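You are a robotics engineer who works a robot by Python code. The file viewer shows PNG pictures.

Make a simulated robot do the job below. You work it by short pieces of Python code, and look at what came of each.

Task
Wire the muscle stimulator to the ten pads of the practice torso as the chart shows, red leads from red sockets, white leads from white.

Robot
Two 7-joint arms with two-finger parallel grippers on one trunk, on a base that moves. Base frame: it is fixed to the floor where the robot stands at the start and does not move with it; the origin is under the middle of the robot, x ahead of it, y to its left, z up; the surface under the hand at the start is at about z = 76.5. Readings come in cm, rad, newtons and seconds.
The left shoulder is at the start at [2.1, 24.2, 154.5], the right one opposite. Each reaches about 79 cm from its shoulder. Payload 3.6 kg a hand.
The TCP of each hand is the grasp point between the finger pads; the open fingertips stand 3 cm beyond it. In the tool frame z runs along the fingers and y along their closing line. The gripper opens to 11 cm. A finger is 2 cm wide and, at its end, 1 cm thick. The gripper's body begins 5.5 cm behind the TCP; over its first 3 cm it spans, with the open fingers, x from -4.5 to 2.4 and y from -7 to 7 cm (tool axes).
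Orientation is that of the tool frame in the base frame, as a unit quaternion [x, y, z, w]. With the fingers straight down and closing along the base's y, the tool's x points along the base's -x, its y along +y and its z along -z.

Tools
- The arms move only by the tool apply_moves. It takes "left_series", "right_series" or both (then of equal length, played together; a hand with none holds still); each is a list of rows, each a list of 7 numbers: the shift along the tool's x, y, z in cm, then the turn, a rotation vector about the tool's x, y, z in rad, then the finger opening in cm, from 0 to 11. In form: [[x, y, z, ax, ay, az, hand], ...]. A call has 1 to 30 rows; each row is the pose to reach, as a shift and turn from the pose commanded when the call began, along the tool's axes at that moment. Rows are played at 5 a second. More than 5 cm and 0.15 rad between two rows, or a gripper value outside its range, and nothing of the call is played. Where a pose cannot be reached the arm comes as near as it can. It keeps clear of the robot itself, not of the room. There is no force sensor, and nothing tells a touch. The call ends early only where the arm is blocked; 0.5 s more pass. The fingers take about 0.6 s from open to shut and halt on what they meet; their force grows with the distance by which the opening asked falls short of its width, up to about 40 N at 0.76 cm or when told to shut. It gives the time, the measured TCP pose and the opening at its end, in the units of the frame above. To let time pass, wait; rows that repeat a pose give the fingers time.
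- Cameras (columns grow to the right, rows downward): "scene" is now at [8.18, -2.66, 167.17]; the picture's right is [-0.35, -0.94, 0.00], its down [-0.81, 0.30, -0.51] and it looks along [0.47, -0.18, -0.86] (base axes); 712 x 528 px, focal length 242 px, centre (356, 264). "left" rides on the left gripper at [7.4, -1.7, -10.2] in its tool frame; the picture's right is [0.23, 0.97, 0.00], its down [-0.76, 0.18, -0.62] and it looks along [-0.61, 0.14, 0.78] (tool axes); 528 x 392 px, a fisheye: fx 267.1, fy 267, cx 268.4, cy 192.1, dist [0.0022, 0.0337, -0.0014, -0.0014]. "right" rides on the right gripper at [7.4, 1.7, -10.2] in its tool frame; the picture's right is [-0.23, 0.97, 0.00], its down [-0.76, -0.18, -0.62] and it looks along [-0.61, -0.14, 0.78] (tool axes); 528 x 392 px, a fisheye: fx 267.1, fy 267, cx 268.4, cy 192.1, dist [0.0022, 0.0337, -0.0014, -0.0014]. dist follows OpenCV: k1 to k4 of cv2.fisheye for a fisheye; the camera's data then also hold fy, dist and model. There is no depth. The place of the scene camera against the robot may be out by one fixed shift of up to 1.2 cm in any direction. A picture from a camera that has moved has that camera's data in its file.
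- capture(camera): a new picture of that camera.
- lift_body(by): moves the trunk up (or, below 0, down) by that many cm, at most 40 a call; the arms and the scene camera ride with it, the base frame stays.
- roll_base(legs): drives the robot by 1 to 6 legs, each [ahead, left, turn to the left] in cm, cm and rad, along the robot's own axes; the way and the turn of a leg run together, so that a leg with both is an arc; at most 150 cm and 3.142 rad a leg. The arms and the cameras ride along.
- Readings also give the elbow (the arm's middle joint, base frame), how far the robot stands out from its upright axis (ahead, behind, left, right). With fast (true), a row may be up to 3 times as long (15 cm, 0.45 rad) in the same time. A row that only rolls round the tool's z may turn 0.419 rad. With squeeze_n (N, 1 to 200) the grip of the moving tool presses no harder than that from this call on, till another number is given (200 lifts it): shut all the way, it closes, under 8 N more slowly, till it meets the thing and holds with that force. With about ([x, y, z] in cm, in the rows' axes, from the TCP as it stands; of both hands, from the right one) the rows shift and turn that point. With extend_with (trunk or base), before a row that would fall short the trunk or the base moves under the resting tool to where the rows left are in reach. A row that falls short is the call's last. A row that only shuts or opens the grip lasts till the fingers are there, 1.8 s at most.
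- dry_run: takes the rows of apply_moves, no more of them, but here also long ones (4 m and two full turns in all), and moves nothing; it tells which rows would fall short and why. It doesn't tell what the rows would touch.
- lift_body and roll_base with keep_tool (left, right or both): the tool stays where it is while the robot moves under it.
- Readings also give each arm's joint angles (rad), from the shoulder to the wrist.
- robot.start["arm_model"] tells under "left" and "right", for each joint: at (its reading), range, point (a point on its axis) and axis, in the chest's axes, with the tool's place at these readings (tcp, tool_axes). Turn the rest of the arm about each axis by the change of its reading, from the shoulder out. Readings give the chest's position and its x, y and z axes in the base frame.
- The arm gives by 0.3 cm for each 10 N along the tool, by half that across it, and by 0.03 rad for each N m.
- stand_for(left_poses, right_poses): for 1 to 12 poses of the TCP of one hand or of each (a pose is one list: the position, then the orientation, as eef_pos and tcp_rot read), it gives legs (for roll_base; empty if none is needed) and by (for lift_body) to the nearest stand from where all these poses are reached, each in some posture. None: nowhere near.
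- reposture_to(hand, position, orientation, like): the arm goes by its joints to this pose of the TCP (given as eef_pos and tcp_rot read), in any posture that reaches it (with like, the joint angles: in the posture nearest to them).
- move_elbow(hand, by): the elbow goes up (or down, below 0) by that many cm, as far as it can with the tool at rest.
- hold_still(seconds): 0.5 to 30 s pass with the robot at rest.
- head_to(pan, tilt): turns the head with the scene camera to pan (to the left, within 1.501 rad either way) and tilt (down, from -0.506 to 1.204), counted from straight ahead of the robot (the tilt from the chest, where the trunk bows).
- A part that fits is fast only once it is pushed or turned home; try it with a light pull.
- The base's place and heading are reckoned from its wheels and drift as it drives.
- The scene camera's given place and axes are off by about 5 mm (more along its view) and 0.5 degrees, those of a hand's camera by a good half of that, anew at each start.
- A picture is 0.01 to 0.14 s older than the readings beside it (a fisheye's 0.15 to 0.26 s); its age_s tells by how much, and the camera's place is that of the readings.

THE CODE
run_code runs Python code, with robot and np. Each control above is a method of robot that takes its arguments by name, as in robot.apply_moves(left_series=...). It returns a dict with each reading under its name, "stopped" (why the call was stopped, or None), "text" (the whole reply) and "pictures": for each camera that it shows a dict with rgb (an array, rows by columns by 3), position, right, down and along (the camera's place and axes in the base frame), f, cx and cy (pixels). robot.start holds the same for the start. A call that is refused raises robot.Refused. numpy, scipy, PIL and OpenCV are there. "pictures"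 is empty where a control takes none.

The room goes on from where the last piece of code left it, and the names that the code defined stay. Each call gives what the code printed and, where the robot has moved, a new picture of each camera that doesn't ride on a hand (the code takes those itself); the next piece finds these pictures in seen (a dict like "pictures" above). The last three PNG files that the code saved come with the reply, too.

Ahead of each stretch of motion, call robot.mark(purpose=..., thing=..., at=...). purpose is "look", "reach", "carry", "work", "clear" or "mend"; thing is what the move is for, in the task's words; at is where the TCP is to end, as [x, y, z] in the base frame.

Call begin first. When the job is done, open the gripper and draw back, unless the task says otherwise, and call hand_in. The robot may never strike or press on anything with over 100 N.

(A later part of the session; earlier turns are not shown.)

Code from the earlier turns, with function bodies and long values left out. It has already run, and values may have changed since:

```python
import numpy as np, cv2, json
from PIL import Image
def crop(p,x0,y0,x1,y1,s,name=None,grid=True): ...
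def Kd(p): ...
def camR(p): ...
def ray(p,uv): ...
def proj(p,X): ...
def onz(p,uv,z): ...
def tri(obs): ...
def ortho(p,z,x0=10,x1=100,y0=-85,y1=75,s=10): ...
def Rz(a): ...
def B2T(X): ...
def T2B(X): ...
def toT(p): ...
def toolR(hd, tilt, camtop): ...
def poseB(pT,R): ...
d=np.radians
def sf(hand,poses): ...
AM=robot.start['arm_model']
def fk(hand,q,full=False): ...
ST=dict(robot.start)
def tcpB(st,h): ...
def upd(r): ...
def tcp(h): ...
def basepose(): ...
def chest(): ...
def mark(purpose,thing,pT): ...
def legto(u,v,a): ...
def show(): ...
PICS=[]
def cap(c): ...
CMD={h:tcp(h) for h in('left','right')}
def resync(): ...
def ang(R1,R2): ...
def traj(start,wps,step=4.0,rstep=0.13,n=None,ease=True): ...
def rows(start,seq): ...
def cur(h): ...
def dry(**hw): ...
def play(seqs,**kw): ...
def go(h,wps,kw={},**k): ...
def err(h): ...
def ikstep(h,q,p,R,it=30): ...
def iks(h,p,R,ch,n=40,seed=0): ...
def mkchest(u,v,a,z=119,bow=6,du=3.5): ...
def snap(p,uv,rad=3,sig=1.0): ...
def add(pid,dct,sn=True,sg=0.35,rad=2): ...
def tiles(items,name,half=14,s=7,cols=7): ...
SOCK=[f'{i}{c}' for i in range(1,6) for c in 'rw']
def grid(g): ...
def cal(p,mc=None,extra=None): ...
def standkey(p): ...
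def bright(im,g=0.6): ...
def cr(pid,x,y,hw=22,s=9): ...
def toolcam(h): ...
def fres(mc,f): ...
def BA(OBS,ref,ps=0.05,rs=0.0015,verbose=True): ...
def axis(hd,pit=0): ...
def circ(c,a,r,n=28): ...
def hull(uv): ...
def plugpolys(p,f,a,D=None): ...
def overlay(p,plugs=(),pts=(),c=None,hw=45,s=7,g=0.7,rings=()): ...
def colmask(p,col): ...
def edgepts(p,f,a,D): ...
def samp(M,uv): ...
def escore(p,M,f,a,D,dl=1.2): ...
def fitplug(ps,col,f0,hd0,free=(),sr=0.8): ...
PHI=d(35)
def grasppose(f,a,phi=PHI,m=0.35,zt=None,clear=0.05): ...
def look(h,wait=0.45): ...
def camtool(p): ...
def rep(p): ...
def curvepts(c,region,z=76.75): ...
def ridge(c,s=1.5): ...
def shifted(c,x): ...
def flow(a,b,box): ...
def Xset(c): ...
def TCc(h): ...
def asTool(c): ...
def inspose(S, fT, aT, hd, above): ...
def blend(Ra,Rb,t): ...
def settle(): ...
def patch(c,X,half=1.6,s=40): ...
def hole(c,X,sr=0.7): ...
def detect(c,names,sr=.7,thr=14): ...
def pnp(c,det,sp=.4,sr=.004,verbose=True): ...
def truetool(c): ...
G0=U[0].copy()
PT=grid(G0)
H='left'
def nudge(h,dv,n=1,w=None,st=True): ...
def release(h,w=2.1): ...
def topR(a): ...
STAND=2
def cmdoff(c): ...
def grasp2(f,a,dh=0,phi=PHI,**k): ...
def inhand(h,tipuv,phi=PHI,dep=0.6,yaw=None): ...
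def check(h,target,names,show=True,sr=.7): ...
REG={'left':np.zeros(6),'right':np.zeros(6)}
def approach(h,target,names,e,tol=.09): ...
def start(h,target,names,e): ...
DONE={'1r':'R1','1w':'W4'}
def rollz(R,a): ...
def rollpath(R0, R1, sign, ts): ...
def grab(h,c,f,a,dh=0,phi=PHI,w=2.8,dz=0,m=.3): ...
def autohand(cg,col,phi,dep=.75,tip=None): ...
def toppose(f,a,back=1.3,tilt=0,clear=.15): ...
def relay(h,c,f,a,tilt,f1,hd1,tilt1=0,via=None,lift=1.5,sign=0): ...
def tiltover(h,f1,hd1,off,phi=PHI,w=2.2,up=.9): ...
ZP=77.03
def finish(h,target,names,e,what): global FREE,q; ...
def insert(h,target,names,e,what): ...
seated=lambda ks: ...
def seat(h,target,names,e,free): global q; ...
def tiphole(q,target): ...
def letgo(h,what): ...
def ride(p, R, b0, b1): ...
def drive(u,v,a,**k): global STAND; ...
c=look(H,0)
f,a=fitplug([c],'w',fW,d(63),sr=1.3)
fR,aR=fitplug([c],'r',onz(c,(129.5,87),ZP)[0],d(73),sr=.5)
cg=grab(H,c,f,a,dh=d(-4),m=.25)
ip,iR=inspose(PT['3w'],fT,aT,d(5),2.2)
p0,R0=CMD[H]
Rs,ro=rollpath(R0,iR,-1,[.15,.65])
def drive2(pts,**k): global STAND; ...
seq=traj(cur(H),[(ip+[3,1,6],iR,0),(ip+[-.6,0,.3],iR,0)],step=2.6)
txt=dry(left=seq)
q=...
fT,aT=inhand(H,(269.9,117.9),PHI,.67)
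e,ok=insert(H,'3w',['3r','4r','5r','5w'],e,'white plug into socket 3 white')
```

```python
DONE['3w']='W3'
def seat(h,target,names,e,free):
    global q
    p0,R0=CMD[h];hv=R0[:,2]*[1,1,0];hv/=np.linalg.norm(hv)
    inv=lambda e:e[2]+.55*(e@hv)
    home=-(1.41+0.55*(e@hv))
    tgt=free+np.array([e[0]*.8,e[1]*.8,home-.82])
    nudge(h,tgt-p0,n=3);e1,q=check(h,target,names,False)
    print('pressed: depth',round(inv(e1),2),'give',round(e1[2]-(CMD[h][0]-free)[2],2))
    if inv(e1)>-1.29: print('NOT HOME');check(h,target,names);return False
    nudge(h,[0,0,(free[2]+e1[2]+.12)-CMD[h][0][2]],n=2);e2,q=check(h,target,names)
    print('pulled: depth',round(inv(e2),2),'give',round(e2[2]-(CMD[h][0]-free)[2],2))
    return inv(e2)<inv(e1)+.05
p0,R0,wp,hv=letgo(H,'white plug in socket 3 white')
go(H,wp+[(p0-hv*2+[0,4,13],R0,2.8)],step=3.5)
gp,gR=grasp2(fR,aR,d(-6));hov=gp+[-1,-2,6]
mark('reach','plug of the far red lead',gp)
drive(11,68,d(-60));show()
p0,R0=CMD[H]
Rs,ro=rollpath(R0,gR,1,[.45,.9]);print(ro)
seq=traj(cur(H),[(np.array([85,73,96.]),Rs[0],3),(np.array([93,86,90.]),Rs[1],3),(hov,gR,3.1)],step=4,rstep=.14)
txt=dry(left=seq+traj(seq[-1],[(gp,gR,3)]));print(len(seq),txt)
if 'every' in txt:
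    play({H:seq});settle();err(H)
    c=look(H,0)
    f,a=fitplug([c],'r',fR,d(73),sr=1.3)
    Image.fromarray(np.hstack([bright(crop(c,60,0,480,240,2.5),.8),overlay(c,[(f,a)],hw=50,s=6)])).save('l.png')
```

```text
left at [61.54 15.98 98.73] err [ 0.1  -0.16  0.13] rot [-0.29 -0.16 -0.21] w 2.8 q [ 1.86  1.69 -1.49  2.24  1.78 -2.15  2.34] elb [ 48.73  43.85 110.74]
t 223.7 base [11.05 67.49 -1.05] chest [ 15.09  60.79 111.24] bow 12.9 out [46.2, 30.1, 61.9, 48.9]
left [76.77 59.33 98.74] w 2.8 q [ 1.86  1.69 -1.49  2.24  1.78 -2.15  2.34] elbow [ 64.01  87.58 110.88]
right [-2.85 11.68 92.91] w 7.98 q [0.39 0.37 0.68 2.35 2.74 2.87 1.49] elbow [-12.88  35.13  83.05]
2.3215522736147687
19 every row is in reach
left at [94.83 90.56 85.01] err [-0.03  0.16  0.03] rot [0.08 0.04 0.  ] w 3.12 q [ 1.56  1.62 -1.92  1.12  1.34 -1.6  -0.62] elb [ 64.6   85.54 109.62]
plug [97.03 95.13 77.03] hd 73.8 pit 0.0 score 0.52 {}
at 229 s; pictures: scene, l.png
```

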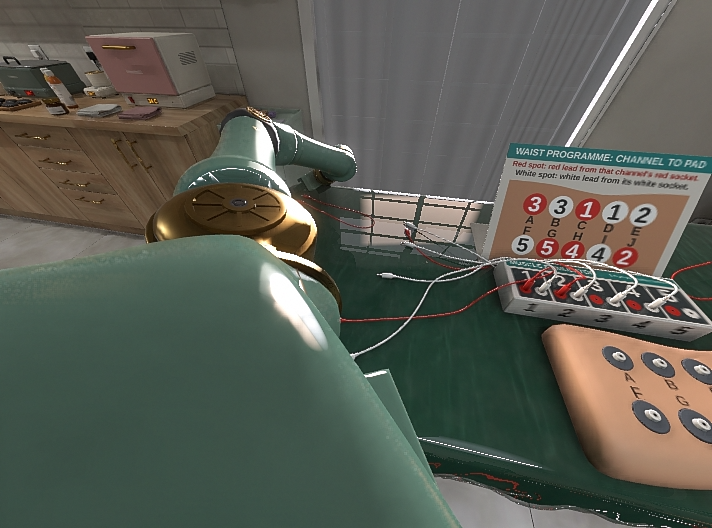

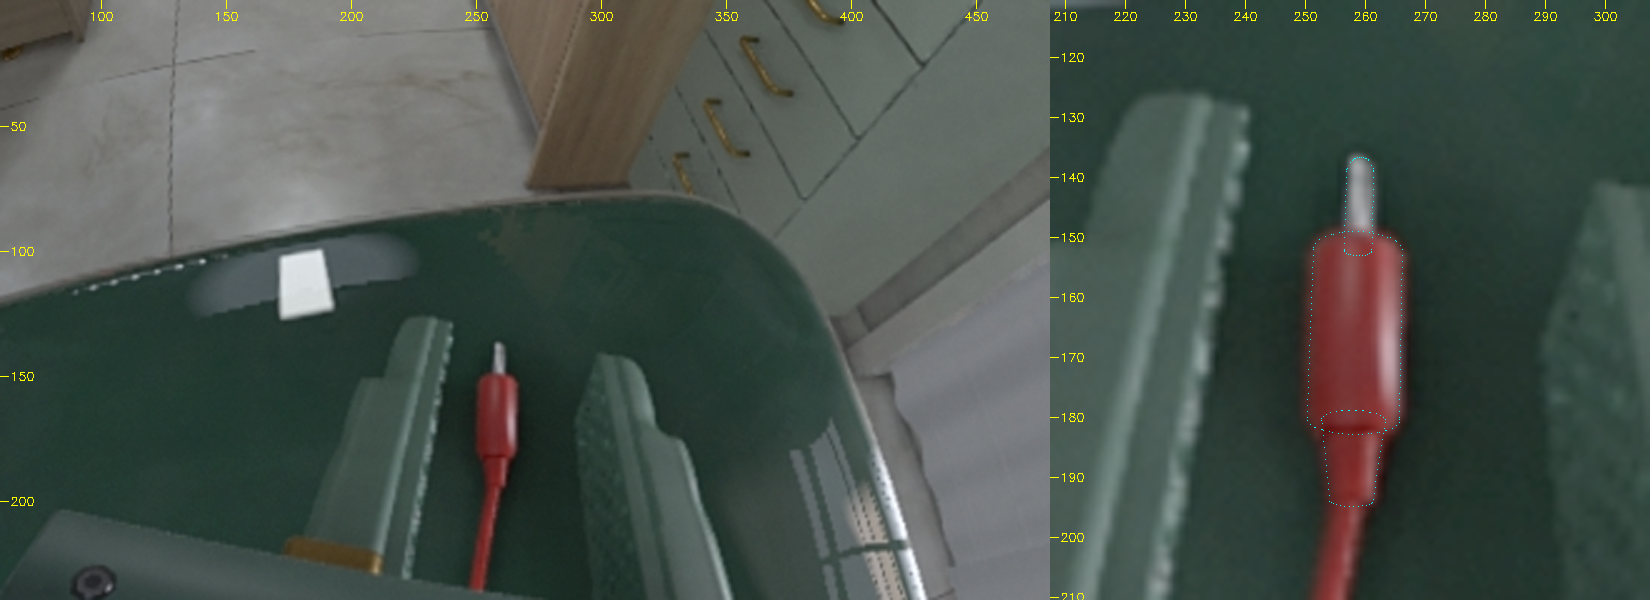

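```python
cg=grab(H,c,f,a,dh=d(-2),m=.3)
fT,aT=autohand(cg,'r',PHI,dep=.64)
ip,iR=inspose(PT['3r'],fT,aT,d(0),2.2);p0,R0=CMD[H]
Rs,ro=rollpath(R0,iR,-1,[.15,.65]);print(ro)
seq=traj(cur(H),[(p0+[-1,-1,5],R0,0),(np.array([90,86,90.]),Rs[0],0),(np.array([83,77,96.]),Rs[1],0),(np.array([80,68,99.]),iR,0)],step=4,rstep=.14)
print(len(seq),dry(left=seq))
```

```text
dz [-0.1  -0.15  0.21] w 1.03
corner [96.62 93.61 76.52]
tip px [270.6 116.8] f [0.4  0.01 3.78] a [ 0.57 -0.01  0.82]
-2.178019559240103
20 every row is in reach
at 230 s; pictures: scene, r.png
```

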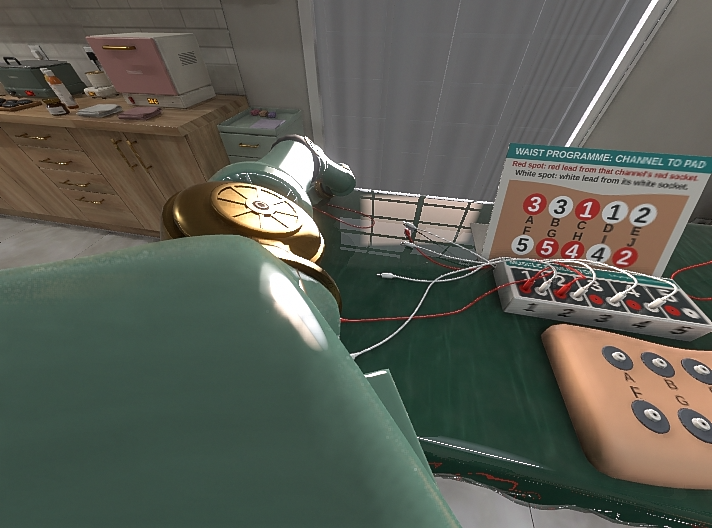

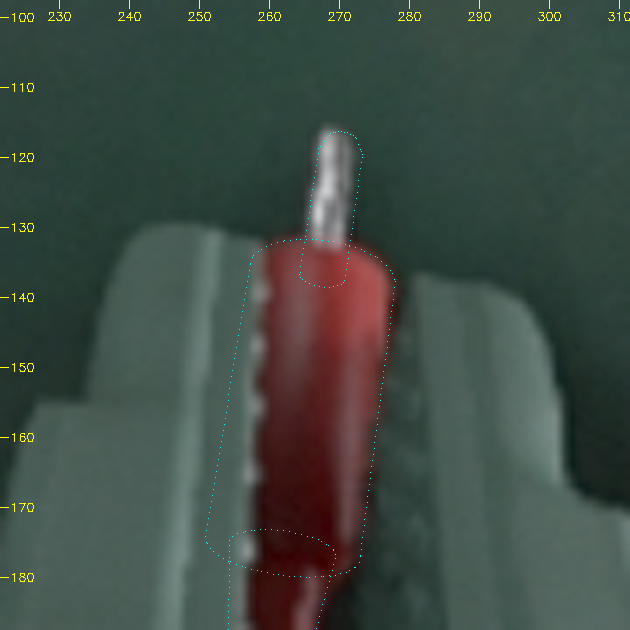

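```python
fT,aT=inhand(H,(270.0,116.6),PHI,.64)
def patch3(c,X,e1,e2,h1,h2,s=25):
    g1=np.arange(-int(h1*s),int(h1*s)+1)/s;g2=np.arange(-int(h2*s),int(h2*s)+1)/s
    A,B=np.meshgrid(g1,g2,indexing='ij');Y=X+A[...,None]*e1+B[...,None]*e2
    uv=proj(c,Y.reshape(-1,3)).reshape(*A.shape,2).astype(np.float32)
    ok=(uv[...,0]>1).all()and(uv[...,1]>1).all()and(uv[...,0]<c['rgb'].shape[1]-2).all()and(uv[...,1]<c['rgb'].shape[0]-2).all()
    return cv2.remap(c['rgb'],uv[...,0],uv[...,1],cv2.INTER_CUBIC),ok
REGD=[]
for p in PICS:
    if p['cam']!='left' or p['id']<17: continue
    t,R=camtool(p)
    if not(60<t[0]<66 and 85<t[2]<91 and R[2,0]<-.4 and -2<t[1]<31): continue
    fr={29:SOCK[1:8],26:SOCK[2:9],22:SOCK[4:10],19:SOCK[4:10],5:['3r','3w','4r','5r','5w'],12:['3r','4r','5r','5w']}
    k=min(fr,key=lambda x:abs(x+.3-t[1]));cc=cal(p);det=detect(cc,fr[k],sr=.9,thr=25)
    if len(det)<4: continue
    qq=pnp(cc,det,verbose=False);res=max(np.linalg.norm(proj(qq,PT[k_])[0]-v) for k_,v in det.items())
    if res<.2: REGD.append((k,qq))
print([(k,x['id']) for k,x in REGD])
EV=Rz(G0[9])@[0,1,0];EU=Rz(G0[9])@[1,0,0];EZ=np.array([0,0,1.]);CS=np.array(G0[6:9])
def ncc(a,b):
    a=a.mean(-1)-a.mean();b=b.mean(-1)-b.mean();return (a*b).sum()/np.sqrt((a*a).sum()*(b*b).sum())
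for ch_,(k1,k2) in ((2,(29,19)),(3,(22,12)),(3,(19,12)),(4,(12,5))):
    A=[x for k,x in REGD if k==k1];B=[x for k,x in REGD if k==k2]
    if not A or not B: continue
    A=min(A,key=lambda x:x['position'][2]);B=min(B,key=lambda x:x['position'][2]);us=np.arange(-3.6,-2.2,.04)
    sc=[ncc(*[patch3(x,CS+EU*u+EV*(3-ch_)*7+[0,0,-2.8],EZ,EV,1.5,1.3)[0].astype(float) for x in (A,B)]) for u in us]
    print(ch_,us[np.argmax(sc)],max(sc))
```

```text
[(29, 17), (29, 20), (29, 21), (29, 22), (29, 23), (29, 24), (29, 25), (29, 26), (26, 33), (26, 34), (26, 35), (26, 36), (26, 37), (26, 38), (22, 42), (22, 43), (19, 51), (19, 52), (19, 53), (19, 54), (19, 57), (19, 58), (19, 60), (19, 61), (19, 62), (22, 63), (22, 64), (22, 65), (22, 66), (22, 67), (22, 68), (5, 73), (5, 74), (5, 76), (5, 77), (5, 78), (5, 79), (12, 83), (12, 85)]
2 -2.9999999999999996 0.9825286262165658
3 -2.9999999999999996 0.9753843959789943
3 -3.0399999999999996 0.9720183618819568
4 -2.9999999999999996 0.9815565660038073
at 230 s; pictures: none, as the robot has not moved
```

```python
TPL={}
def addtpl(name,X,e1,e2,h1,h2,cands):
    best=None
    for x in cands:
        im,ok=patch3(x,X,e1,e2,h1,h2)
        if ok:
            uv=proj(x,[X,X+e1,X+e2]);ar=abs(np.linalg.det(uv[1:]-uv[0]))
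            if best is None or ar>best[0]:best=(ar,im,x['id'])
    if best: TPL[name]=(best[1],e1,e2,h1,h2);PT[name]=X;print(name,best[2],round(best[0]))
RC=[x for k,x in REGD]
for ch_ in range(1,6): addtpl(f'f{ch_}',CS-EU*3+EV*(3-ch_)*7+[0,0,-2.9],EZ,EV,1.7,1.4,RC)
for ch_,ids in ((3,(17,33)),(4,(63,65,66)),(5,(73,))): addtpl(f'n{ch_}',CS+EU*4.2+EV*(3-ch_)*7,EU,EV,2.2,1.7,[x for x in RC if x['id'] in ids])
Image.fromarray(np.hstack([cv2.resize(t[0][::-1,::-1],(180,220)) for t in TPL.values()])).save('s.png')
def match(c,k,sr):
    T_,e1,e2,h1,h2=TPL[k];im,ok=patch3(c,PT[k],e1,e2,h1+sr,h2+sr)
    if not patch3(c,PT[k],e1,e2,h1*.85,h2*.85)[1]: return None,0
    Rr=cv2.matchTemplate(im.mean(-1).astype(np.float32),T_.mean(-1).astype(np.float32),cv2.TM_CCOEFF_NORMED)
    i,j=np.unravel_index(Rr.argmax(),Rr.shape)
    if i in(0,Rr.shape[0]-1) or j in(0,Rr.shape[1]-1): return None,0
    pk=lambda a,b,c_:0.5*(a-c_)/min(a-2*b+c_,-1e-9)
    di=(i+pk(Rr[i-1,j],Rr[i,j],Rr[i+1,j])-(Rr.shape[0]-1)/2)/25;dj=(j+pk(Rr[i,j-1],Rr[i,j],Rr[i,j+1])-(Rr.shape[1]-1)/2)/25
    return proj(c,PT[k]+di*e1+dj*e2)[0],Rr[i,j]
def detect(c,names,sr=.7,thr=20):
    out={};H_,W_=c['rgb'].shape[:2]
    for k in names:
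        uv=proj(c,PT[k])[0]
        if not(6<uv[0]<W_-6 and 6<uv[1]<H_-6):continue
        if k in TPL:
            q_,sc=match(c,k,sr)
            if sc>.85: out[k]=q_
        else:
            q_,sc=hole(c,PT[k],sr)
            if sc>thr: out[k]=q_
    return out
FD=['f1','f2','f3','f4','f5']
cc=cal(PICS[88]);qq=pnp(cc,detect(cc,FD+['5r','5w']));print(tiphole(qq,'3w'))
mark('carry','red lead to socket 3 red',ip)
ip,iR=inspose(PT['3r'],fT,aT,d(0),2.2)
play({H:seq});err(H)
drive2([(1,60),(0,21)]);show()
seq=traj(cur(H),[(ip+[2,1,8.5],iR,0),(ip+[-1.6,0,5],iR,0),(ip+[-1.8,0,.2],iR,0)],step=2.6)
txt=dry(left=seq);print(len(seq),txt)
```

```text
f1 24 264
f2 37 296
f3 61 271
f4 85 215
f5 78 288
n3 33 67
n4 65 61
n5 73 90
pnp ['f1', 'f2', 'f3', 'f4', 'f5', '5r', '5w'] shift [ 0.11 -0.11  0.02] [ 0.22  0.02 -0.15] res [0.12 0.11 0.17 0.21 0.09 0.03 0.03]
[-0.08 -0.05 -1.46]
left at [80.   67.96 99.16] err [ 0.   -0.04  0.16] rot [-0.08  0.28 -0.23] w 1.02 q [ 1.95  1.99 -1.53  2.2   1.66 -1.89  1.83] elb [ 58.11  94.24 109.24]
t 239.7 base [-0.19 22.94 -1.05] chest [  3.56  15.91 111.11] bow 12.9 out [46.2, 32.2, 62.9, 48.9]
left [68.44 23.33 98.98] w 1.02 q [ 1.95  1.99 -1.53  2.2   1.66 -1.89  1.82] elbow [ 46.37  49.62 109.28]
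right [-14.25 -33.31  92.88] w 7.98 q [0.39 0.38 0.68 2.35 2.74 2.88 1.49] elbow [-24.45 -10.2   83.13]
9 every row is in reach
at 240 s; pictures: scene, s.png
```

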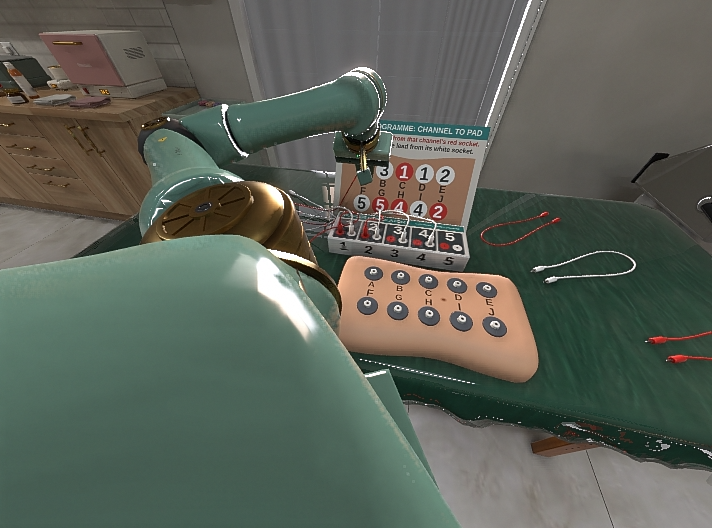

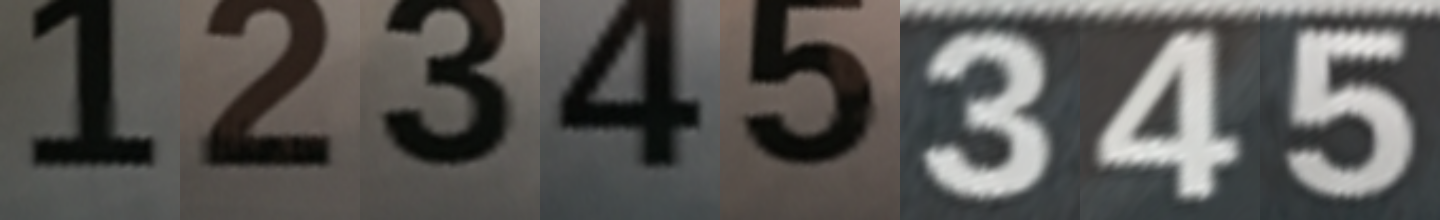

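```python
play({H:seq});settle();err(H)
NM=FD+['4r','5r','5w']
REG[H][:]=0;e,q=check(H,'3r',NM+['3r'],sr=1.1)
Image.fromarray(overlay(q,seated(['3w','2w','2r','4w']),c=(250,100),hw=125,s=4,g=.6)).save('r.png')
```

```text
left at [62.01 15.45 89.71] err [ 0.21 -0.11  0.19] rot [-0.04  0.14  0.08] w 1.02 q [ 1.72  1.74 -1.71  2.36  1.4  -1.84  2.33] elb [ 51.55  44.04 110.42]
pnp ['f1', 'f2', 'f3', 'f4', 'f5', '4r', '5r', '5w', '3r'] shift [0.57 0.21 0.02] [ 0.23 -0.02  0.19] res [0.06 0.17 0.07 0.24 0.37 0.2  0.13 0.13 0.2 ]
tip-hole [-1.12  0.24  2.59] axis [-0.  0. -1.]
at 243 s; pictures: scene, l.png, r.png
```

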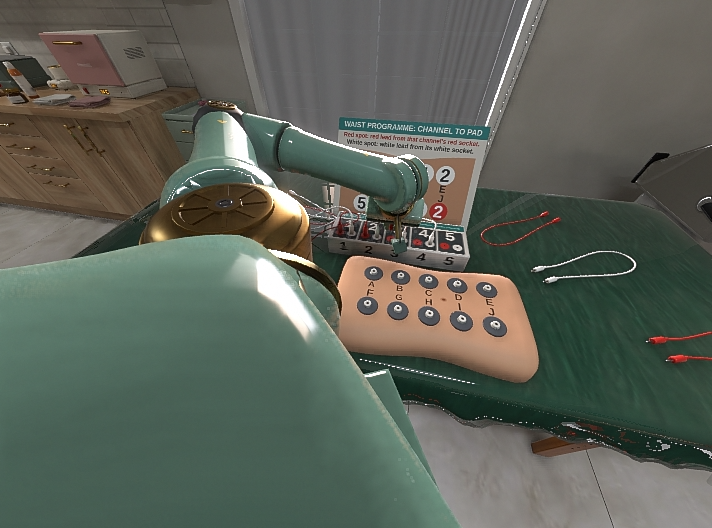

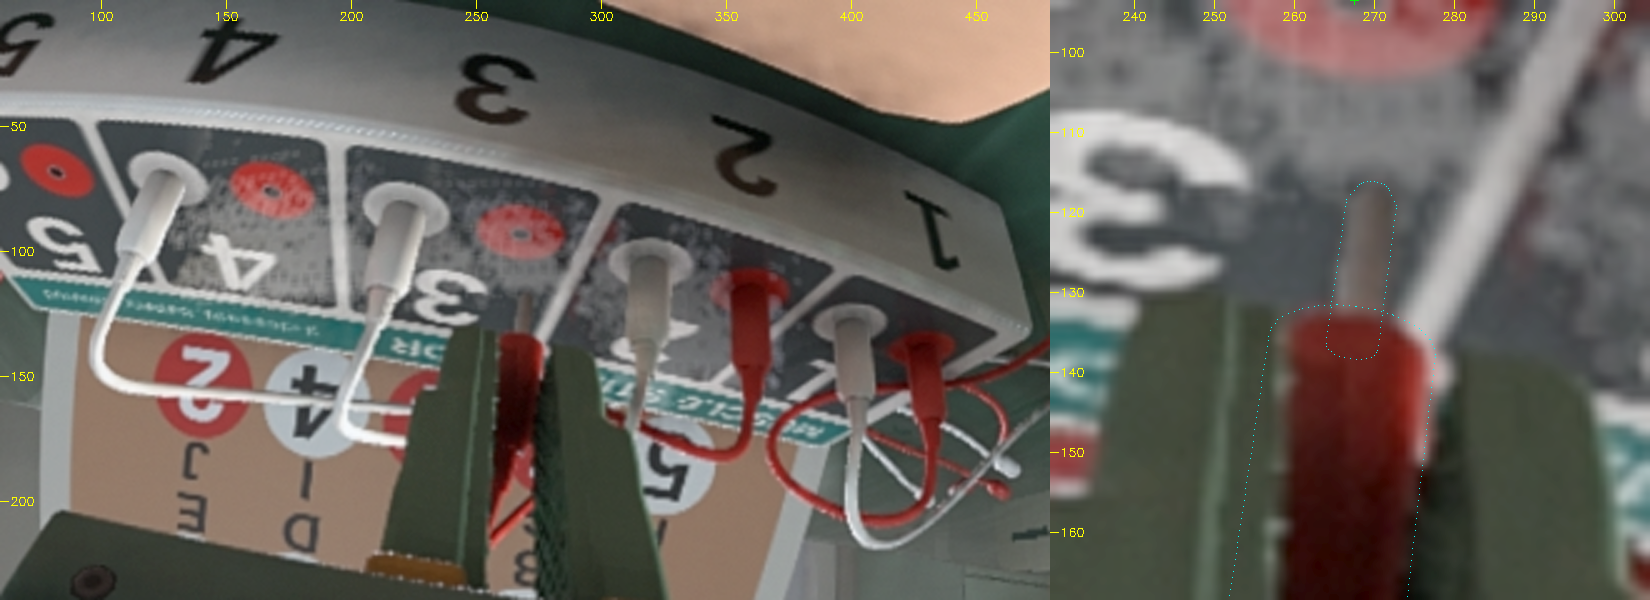

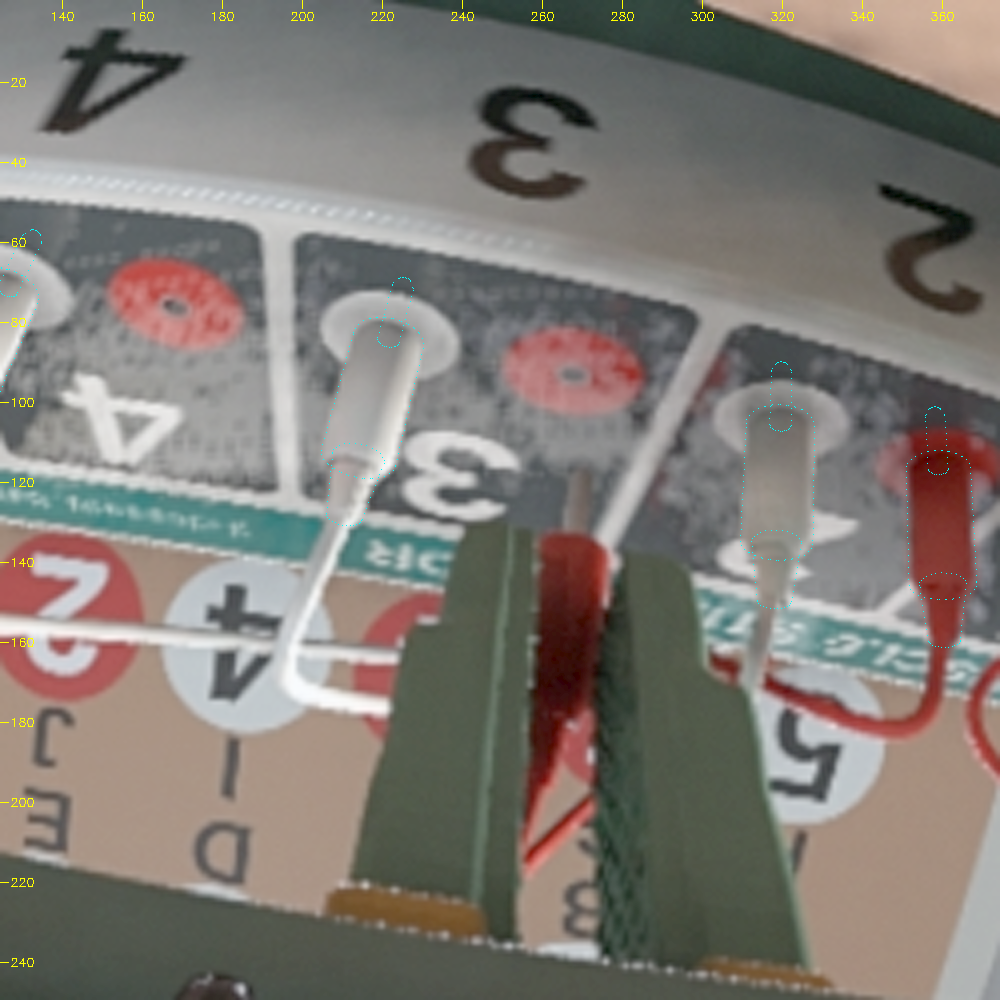

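```python
fT,aT=inhand(H,(270.2,117.2),PHI,.64);e=tiphole(q,'3r')
e,ok=insert(H,'3r',NM,e,'red plug into socket 3 red');err(H)
```

```text
pnp ['f1', 'f2', 'f3', 'f4', 'f5', '4r', '5r', '5w'] shift [ 0.   -0.07 -0.06] [0.18 0.03 0.18] res [0.05 0.02 0.14 0.15 0.09 0.22 0.07 0.08]
tip-hole [ 0.13 -0.07  0.18] axis [-0.01  0.01 -1.  ]
pnp ['f1', 'f2', 'f3', 'f4', 'f5', '4r', '5r', '5w'] shift [-0.07  0.13  0.  ] [0.21 0.05 0.26] res [0.05 0.03 0.13 0.12 0.09 0.15 0.07 0.09]
tip-hole [-0.03 -0.   -0.66] axis [-0.  0. -1.]
pnp ['f1', 'f2', 'f3', 'f4', 'f5', '4r', '5r', '5w'] shift [ 0.11 -0.11  0.02] [0.19 0.01 0.16] res [0.04 0.08 0.05 0.21 0.1  0.15 0.05 0.11]
tip-hole [-0.03  0.   -1.38] axis [ 0.02  0.   -1.  ]
pressed: depth -1.39 give 0.83
pnp ['f1', 'f2', 'f3', 'f4', 'f5', '4r', '5r', '5w'] shift [0.06 0.11 0.02] [0.22 0.06 0.2 ] res [0.05 0.15 0.1  0.14 0.06 0.12 0.09 0.12]
tip-hole [-0.04  0.01 -1.38] axis [-0.01  0.   -1.  ]
pulled: depth -1.4 give -0.12
HOLDS
left at [62.93 15.31 85.73] err [ 0.16 -0.06 -0.03] rot [-0.19  0.37  0.05] w 1.02 q [ 1.63  1.7  -1.78  2.29  1.24 -1.68  2.33] elb [ 52.15  42.67 110.27]
at 252 s; pictures: scene, l.png
```

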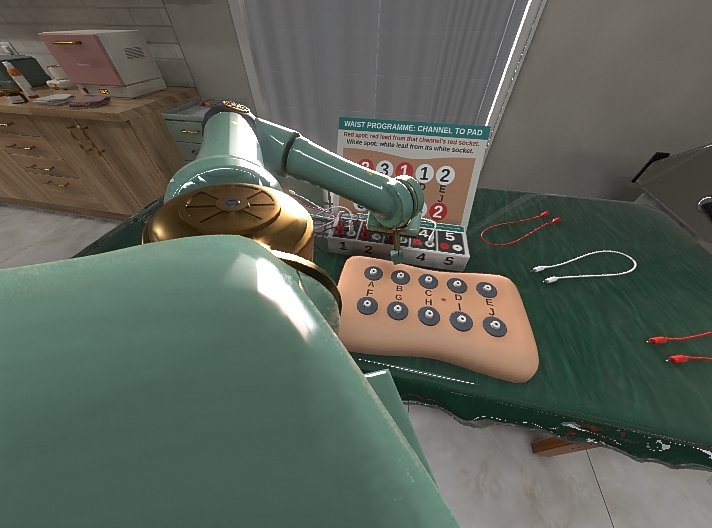

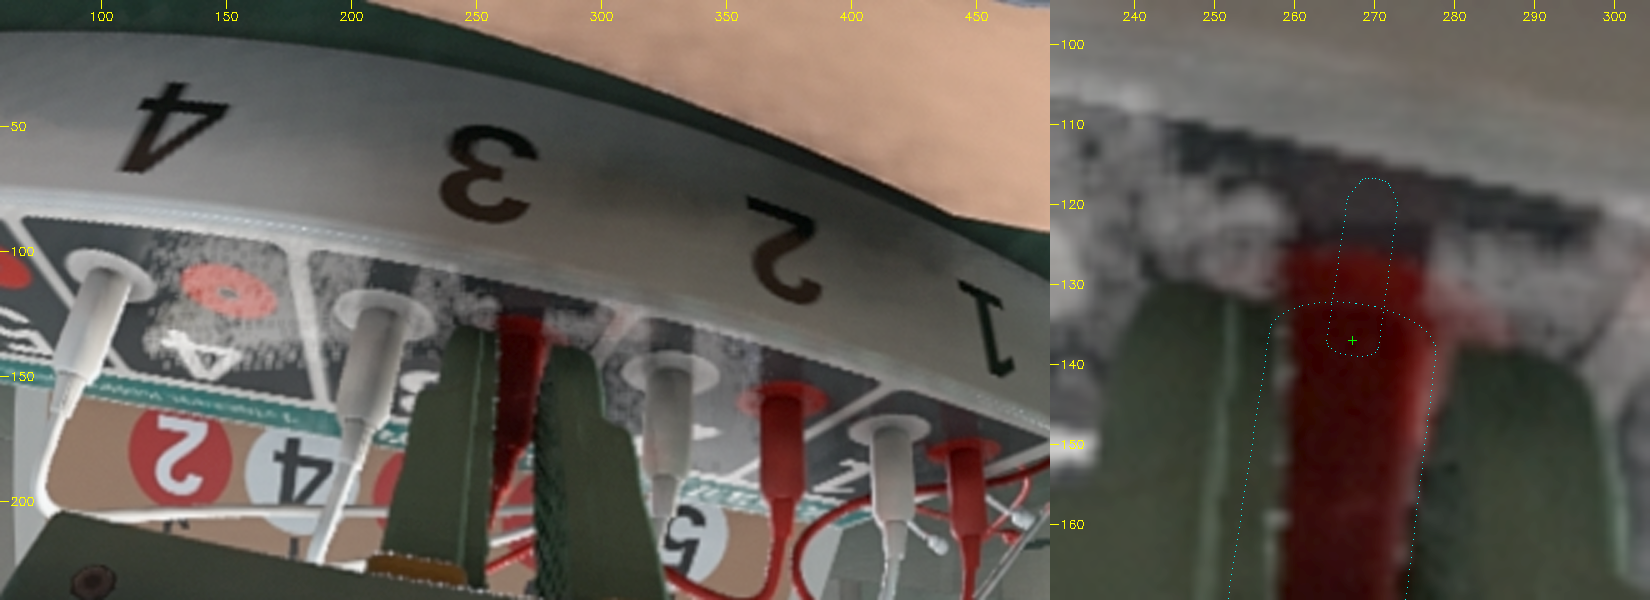

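```python
DONE['3r']='R2'
p0,R0,wp,hv=letgo(H,'red plug in socket 3 red')
go(H,wp+[(p0-hv*5+[0,5,14],R0,2.8)],step=3.5)
s0=look('scene',0)
r6=cal(PICS[6]);r8=cal(PICS[8])
print('R4',onz(r6,[(151,83),(161.5,88),(161,77),(171,82)],ZP))
SR=np.array([11,-10,d(20)]);ch=mkchest(*SR,111.2,12.9,7.9)
f4=np.array([91.8,-37.5,ZP]);gp,gR=grasppose(f4,axis(d(-48)))
for nm,p,R in [('R4',gp+[-2,2,12],gR),('4r',*inspose(PT['4r'],fT,aT,0,-1.4)),('W5',*grasppose(np.array([66.7,-23.1,ZP]),axis(d(108)))),('R5',*grasppose(np.array([49.8,-40.3,ZP]),axis(d(103))))]:
    print(nm)
    for qq_,e_ in sorted(iks('right',p,R,ch,22),key=lambda a:a[1][2]):
        if e_[2]>92: print('  ',qq_,e_)
Image.fromarray(bright(crop(s0,270,170,500,300,6),.8)).save('s.png')
```

```text
!! []
left at [58.64 16.84 94.5 ] err [0. 0. 0.] rot [0. 0. 0.] w 2.55 q [ 1.74  1.81 -1.53  2.52  1.66 -2.06  2.42] elb [ 50.2   45.46 110.92]
R4 [[ 93.72 -38.27  77.03]
 [ 96.59 -35.82  77.03]
 [ 91.64 -35.08  77.03]
 [ 94.32 -32.74  77.03]]
R4
   [ 1.13 -0.26  0.72  1.38  1.55  1.3   0.19] [ 50.25 -14.87  93.48]
   [ 1.07  0.62 -0.59  1.38  0.64 -2.13 -1.1 ] [ 54.26 -37.85  95.12]
   [ 1.14  0.69 -0.75  1.38  0.77 -2.13 -1.  ] [ 54.86 -39.3   97.09]
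   [ 1.15  0.7  -0.77  1.38  0.78 -2.13 -0.99] [ 54.92 -39.44  97.32]
   [ 1.25  0.76 -0.96  1.38  0.9  -2.11 -0.9 ] [ 55.52 -40.57  99.59]
   [ 1.5   0.84 -1.39  1.38  1.11 -2.02 -0.75] [ 56.63 -41.69 104.66]
   [ 1.51  0.84 -1.4   1.38  1.11 -2.02 -0.75] [ 56.64 -41.69 104.71]
   [ 1.89  0.8  -2.03  1.38  1.33 -1.79 -0.63] [ 57.75 -40.53 111.76]
   [ 1.94  0.78 -2.11  1.38 -2.86  1.74  1.45] [ 57.86 -40.09 112.75]
   [ 1.94  0.78 -2.11  1.38 -2.86  1.74  1.45] [ 57.86 -40.09 112.75]
   [-1.15  2.39  0.94  1.38  1.38 -1.7  -0.61] [ 57.96 -39.57 113.79]
   [-1.15  2.39  0.94  1.38 -2.8   1.7   1.5 ] [ 57.96 -39.56 113.79]
4r
   [ 1.71  0.12 -1.77  1.61 -2.86  1.89 -1.82] [ 58.01 -19.38 107.37]
   [ 2.01 -0.01 -2.13  1.61 -2.4   1.49 -1.46] [ 56.5  -16.24 115.93]
W5
   [ 0.96  1.17 -1.1   1.37 -1.18  1.42 -2.18] [ 48.01 -51.77 100.91]
   [ 1.9   1.07 -2.51  1.37 -2.86 -1.2   1.25] [ 53.26 -48.52 110.14]
   [ 1.9   1.07 -2.51  1.37 -2.86 -1.2   1.25] [ 53.26 -48.52 110.14]
   [-1.08  2.28  0.21  1.37 -2.42 -1.25  0.99] [ 56.01 -44.09 113.45]
R5
   [-0.42  0.74  0.73  1.69 -2.08  2.26 -2.58] [ 25.53 -54.42  92.25]
   [-0.45  0.76  0.72  1.69  2.68 -2.21  2.15] [ 25.52 -54.87  92.87]
   [1.5  0.35 2.1  1.69 0.17 2.86 1.33] [ 58.16 -32.37 101.15]
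   [ 0.55  1.78 -1.36  1.69 -0.54  1.26 -2.87] [ 38.6  -58.78 114.35]
   [-0.45  1.97 -0.72  1.69 -0.07  1.28  3.  ] [ 46.21 -54.33 117.39]
at 254 s; pictures: scene, s.png
```

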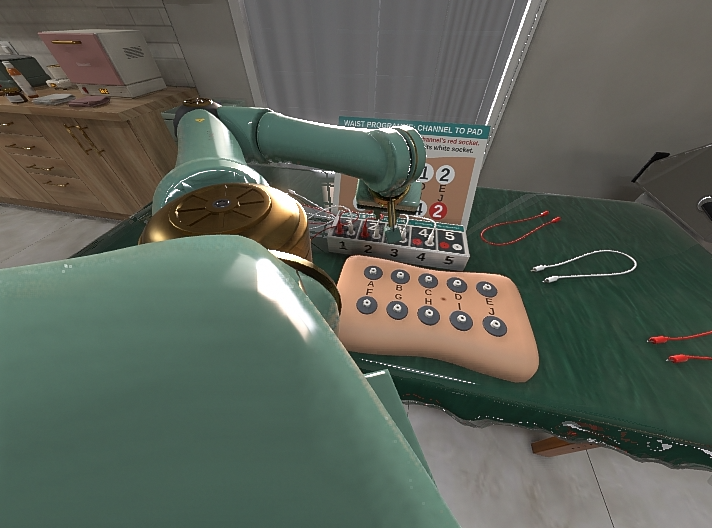

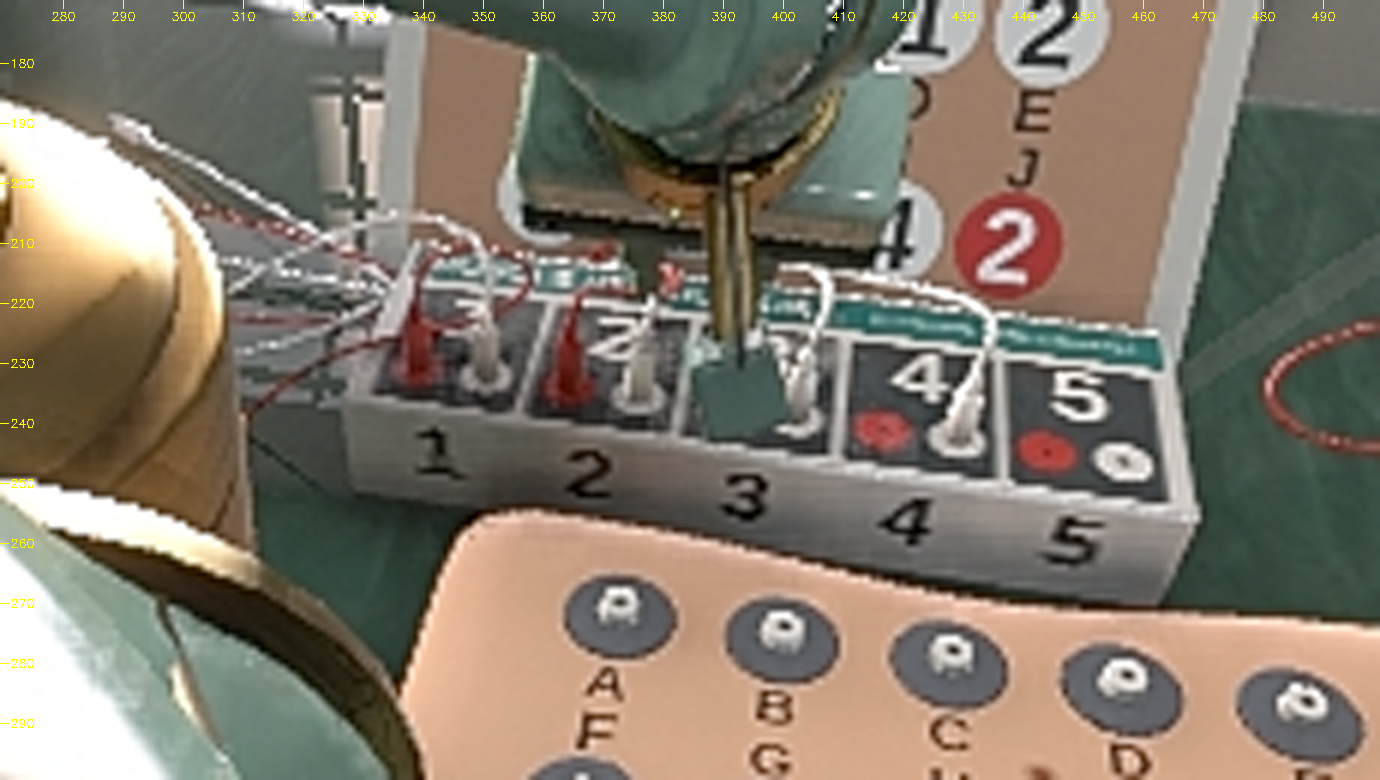

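```python
def track(h,q0,poses,ch,zel=None):
    cp,cR=ch;q_=np.array(q0,float);lo,hi=np.array(AM[h]['range']).T;worst=0;out=[]
    for p,R,*_ in poses:
        q_,e_=ikstep(h,q_,(np.array(p)-cp)@cR,cR.T@R,25);worst=max(worst,e_)
    return q_,round(worst,3),cp+cR@fk(h,q_,True)[2][3]
def linpath(p0,R0,p1,R1,sign=0,n=25,lift=10):
    ts=np.linspace(0,1,n);Rs,ro=rollpath(R0,R1,sign,ts);return [(p0*(1-t)+p1*t+[0,0,lift*np.sin(np.pi*t)],R) for t,R in zip(ts,Rs)]
for SR in (np.array([11,-10,d(20)]),np.array([11,-4,d(15)]),np.array([9,-2,d(25)])):
    ch=mkchest(*SR,111.2,12.9,7.9);print(SR)
    P4=grasppose(np.array([92.9,-37.2,ZP]),axis(d(-52)));I4=inspose(PT['4r'],fT,aT,0,-1.4);P5=grasppose(np.array([66.7,-23.1,ZP]),axis(d(108)));I5=inspose(PT['5w'],fT,aT,0,-1.4)
    P6=grasppose(np.array([49.8,-40.3,ZP]),axis(d(103)));I6=inspose(PT['5r'],fT,aT,0,-1.4)
    q_,w_,e_=track('right',[1.5,.84,-1.39,1.38,1.11,-2.02,-.75],[P4]*3,ch);print('R4',q_,w_,e_)
    for nm,A,B,sg in(('4r',P4,I4,1),('W5',I4,P5,0),('5w',P5,I5,0),('R5',I5,P6,0),('5r',P6,I6,0)):
        q_,w_,e_=track('right',q_,linpath(*A,*B,sg),ch);print(nm,q_,w_,e_)
```

```text
[ 11.   -10.     0.35]
R4 [ 1.38  0.6  -1.48  0.84  0.88 -1.58 -0.86] 0.0 [ 57.31 -35.12  99.92]
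4r [ 1.22  0.07 -1.2   1.61  1.23 -2.38  2.39] 0.0 [ 53.52 -19.76  94.55]
W5 [ 0.5   0.84 -0.17  1.37  2.43 -1.93  2.21] 0.0 [ 44.43 -47.84  91.15]
5w [ 1.09  0.36 -1.11  1.98  1.35 -2.52  2.46] 0.0 [ 53.78 -29.31  92.28]
R5 [-0.59  0.87  0.68  1.69  2.67 -1.99  1.97] 0.011 [ 25.89 -57.01  96.34]
5r [ 1.2   0.3  -1.22  1.88  1.35 -2.44  2.49] 0.007 [ 55.07 -26.63  94.41]
[11.   -4.    0.26]
R4 [ 1.4   0.53 -1.5   0.69  0.82 -1.4  -1.  ] 0.0 [ 55.53 -30.88 100.  ]
4r [ 1.14  0.12 -1.16  1.74  1.21 -2.41  2.33] 0.001 [ 51.77 -19.27  92.76]
W5 [ 0.65  0.81 -0.24  1.19  2.51 -2.11  2.19] 0.0 [ 43.75 -43.19  91.97]
5w [ 0.99  0.4  -1.02  2.06  1.27 -2.48  2.29] 0.0 [ 50.3  -28.59  90.48]
R5 [-0.43  1.    0.55  1.48  2.77 -2.14  1.94] 0.0 [ 26.59 -52.89  96.93]
5r [ 1.11  0.34 -1.14  1.97  1.3  -2.43  2.36] 0.0 [ 52.2  -26.23  92.57]
[ 9.   -2.    0.44]
R4 [ 1.34  0.85 -1.48  0.84  0.86 -1.37 -0.98] 0.0 [ 55.83 -30.57 100.98]
4r [ 1.29  0.49 -1.3   1.95  1.39 -2.32  2.52] 0.0 [ 56.47 -20.05  97.47]
W5 [ 0.53  1.24 -0.58  1.15  2.86 -1.76  1.76] 0.016 [ 45.67 -43.5  100.36]
5w [ 0.96  0.74 -0.97  2.23  1.33 -2.38  2.35] 0.002 [ 52.35 -29.74  93.64]
R5 [ 2.38  2.16 -2.36  1.3   2.86 -2.14  1.75] 0.057 [ 28.81 -49.32 100.48]
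5r [ 2.23  0.45 -2.44  2.15  1.33 -1.35  2.7 ] 0.035 [ 57.72 -19.1  121.03]
at 254 s; pictures: none, as the robot has not moved
```

```python
SR=np.array([11,-9,d(20)])
mark('clear','left hand clear of the cables',[62,25,101])
go('left',[(np.array([62,25,101.]),CMD['left'][1],2.8)])
H='right'
f4=np.array([92.9,-37.2,ZP]);gp,gR=grasppose(f4,axis(d(-52)))
hp,hR=ride(gp+[-3,3,13],gR,basepose(),SR);print(hp)
mark('reach','plug of the far red lead on the right',gp)
pb=poseB(hp,hR)
r=upd(robot.reposture_to(hand='right',position=pb[:3],orientation=pb[3:],like=[1.5,.84,-1.39,1.38,1.11,-2.02,-.75]));resync();show()
```

```text
left at [ 61.94  25.05 101.14] err [-0.06  0.05  0.14] rot [-0.09  0.1  -0.15] w 2.86 q [ 1.94  2.1  -1.4   2.43  1.85 -2.09  1.99] elb [ 43.63  51.69 109.35]
[ -9.69 -56.56  91.98]
t 261.6 base [-0.19 22.96 -1.05] chest [  3.64  15.95 111.12] bow 12.9 out [70.2, 32.2, 58.9, 51.8]
left [ 61.93  25.03 101.14] w 2.86 q [ 1.94  2.1  -1.4   2.43  1.85 -2.09  2.  ] elbow [ 43.63  51.82 109.19]
right [ -9.7  -56.64  91.94] w 7.98 q [ 1.48  0.78 -1.3   1.32  1.14 -2.15 -0.7 ] elbow [-22.23 -27.63 103.94]
at 262 s; pictures: scene
```

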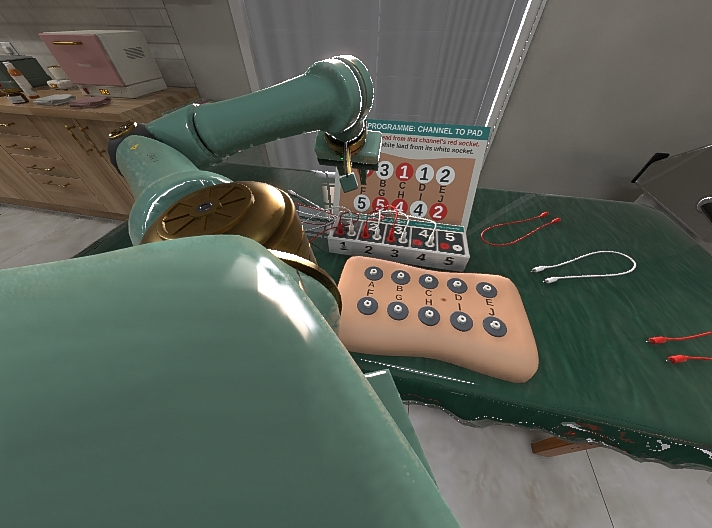

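```python
drive(*SR);upd(robot.head_to(pan=-0.35,tilt=0.7));show()
go(H,[(gp+[-1.3,1.5,6],gR,3.1)],step=2.5);settle()
c=look(H,0)
f,a=fitplug([c],'r',f4,d(-52),sr=1.8)
Image.fromarray(np.hstack([bright(crop(c,60,0,480,240,2.5),.8),overlay(c,[(f,a)],hw=50,s=6)])).save('l.png')
```

```text
t 267.7 base [10.82 -9.3   0.34] chest [ 18.24  -6.44 111.22] bow 12.9 out [70.2, 28.1, 58.9, 51.8]
left [ 19.58  52.66 101.15] w 2.86 q [ 1.94  2.1  -1.4   2.43  1.85 -2.09  2.  ] elbow [ -9.77  39.35 109.16]
right [ 87.33 -31.96  91.94] w 7.98 q [ 1.48  0.78 -1.3   1.32  1.14 -2.14 -0.7 ] elbow [ 56.76 -39.71 104.06]
right at [ 89.69 -33.26  84.97] err [ 0.15 -0.2  -0.01] rot [-0.09  0.31  0.03] w 3.11 q [ 1.41  0.7  -1.36  1.09  0.95 -1.84 -0.82] elb [ 56.71 -37.21 101.99]
plug [ 94.5  -36.76  77.03] hd -51.4 pit 0.0 score 0.6 {}
at 270 s; pictures: scene, l.png
```

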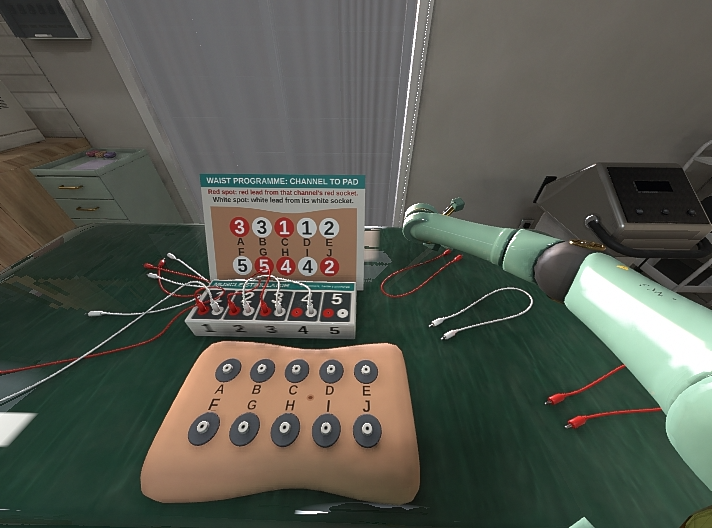

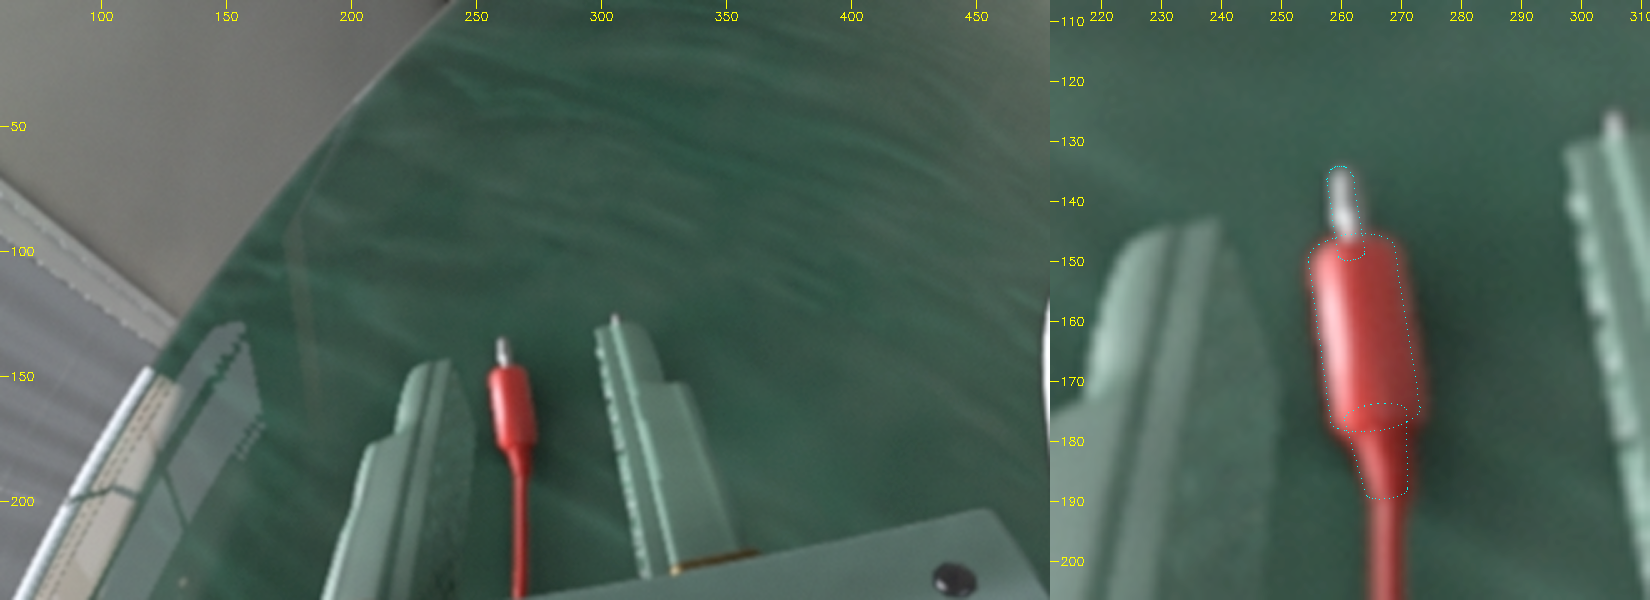

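```python
tip=onz(c,(305.5,125.5),ZP)[0];f=tip-a*1.42;print(f)
gp,gR=grasp2(f,a);off=cmdoff(c)
go(H,[(gp+off+[-.3,.3,3.6],gR,3),(gp+off+[-.2,.2,2.3],gR,3)],step=2.5);settle()
c=look(H,0)
f,a=fitplug([c],'r',f,np.arctan2(a[1],a[0]),sr=.5);fitplug([c],'r',f,np.arctan2(a[1],a[0]),sr=.2,free=('z',))
Image.fromarray(overlay(c,[(f,a)],hw=45,s=6)).save('l.png')
cg=grab(H,c,f,a,m=.3)
fT,aT=autohand(cg,'r',PHI,dep=.66)
```

```text
[ 91.32 -39.22  77.03]
right at [ 89.08 -36.63  81.23] err [ 0.11 -0.21  0.03] rot [-0.16  0.28 -0.23] w 3.11 q [ 1.35  0.75 -1.39  1.07  0.88 -1.7  -0.84] elb [ 55.74 -39.1  100.45]
plug [ 91.38 -39.31  77.03] hd -52.3 pit 0.0 score 0.56 {}
plug [ 90.95 -38.95  78.18] hd -51.6 pit 0.0 score 0.63 {}
dz [ 0.02 -0.09  0.24] w 1.05
corner [ 90.46 -38.2   76.45]
tip px [265.6 122.8] f [ 0.28 -0.11  3.57] a [ 0.57 -0.07  0.82]
at 273 s; pictures: scene, l.png, r.png
```

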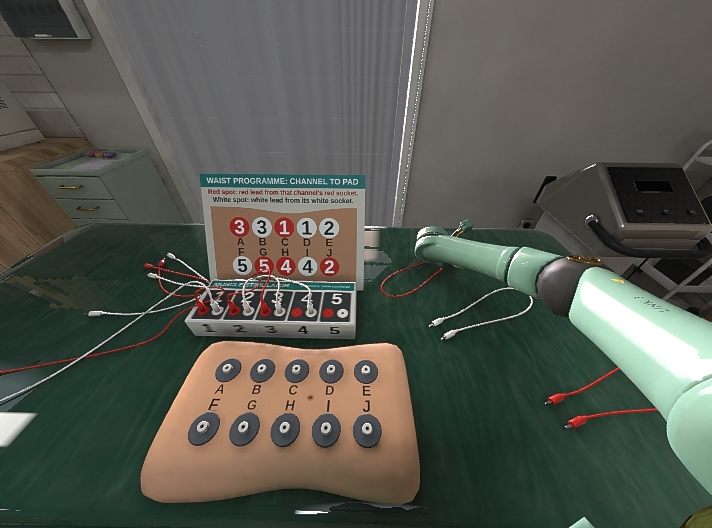

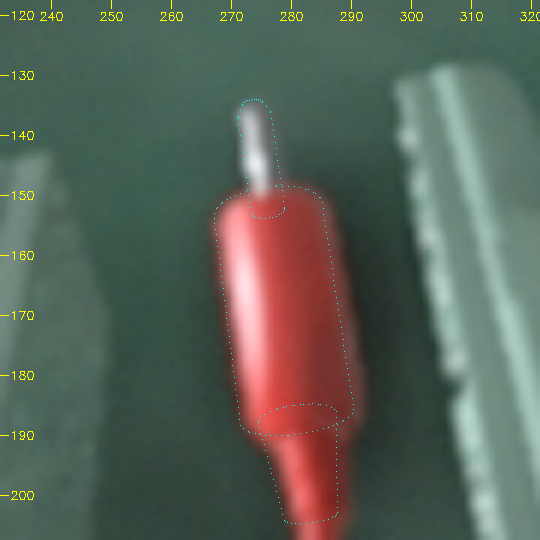

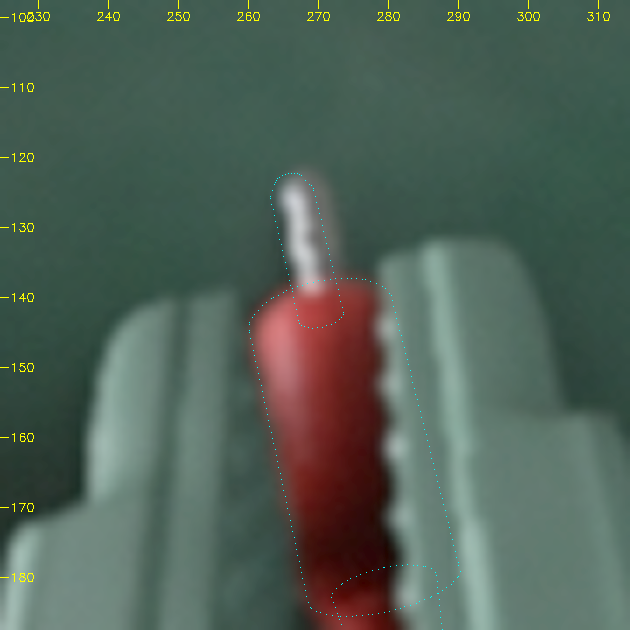

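```python
p0,R0=CMD[H];hv=axis(np.arctan2(R0[1,2],R0[0,2]))
play({H:[(p0+[0,0,.1],R0,1.7)]});play({H:[(p0-hv*.3+[0,0,.1],R0,1.7),(p0-hv*.3+[0,0,.05],R0,1.7)]});play({H:[(p0-hv*.3+[0,0,.05],R0,0)]})
cg=look(H,0);print(ST['right_width'])
fT,aT=autohand(cg,'r',PHI,dep=.66)
```

```text
1.06
tip px [264.6 117. ] f [ 0.52 -0.13  3.92] a [ 0.57 -0.06  0.82]
at 275 s; pictures: scene, r.png
```

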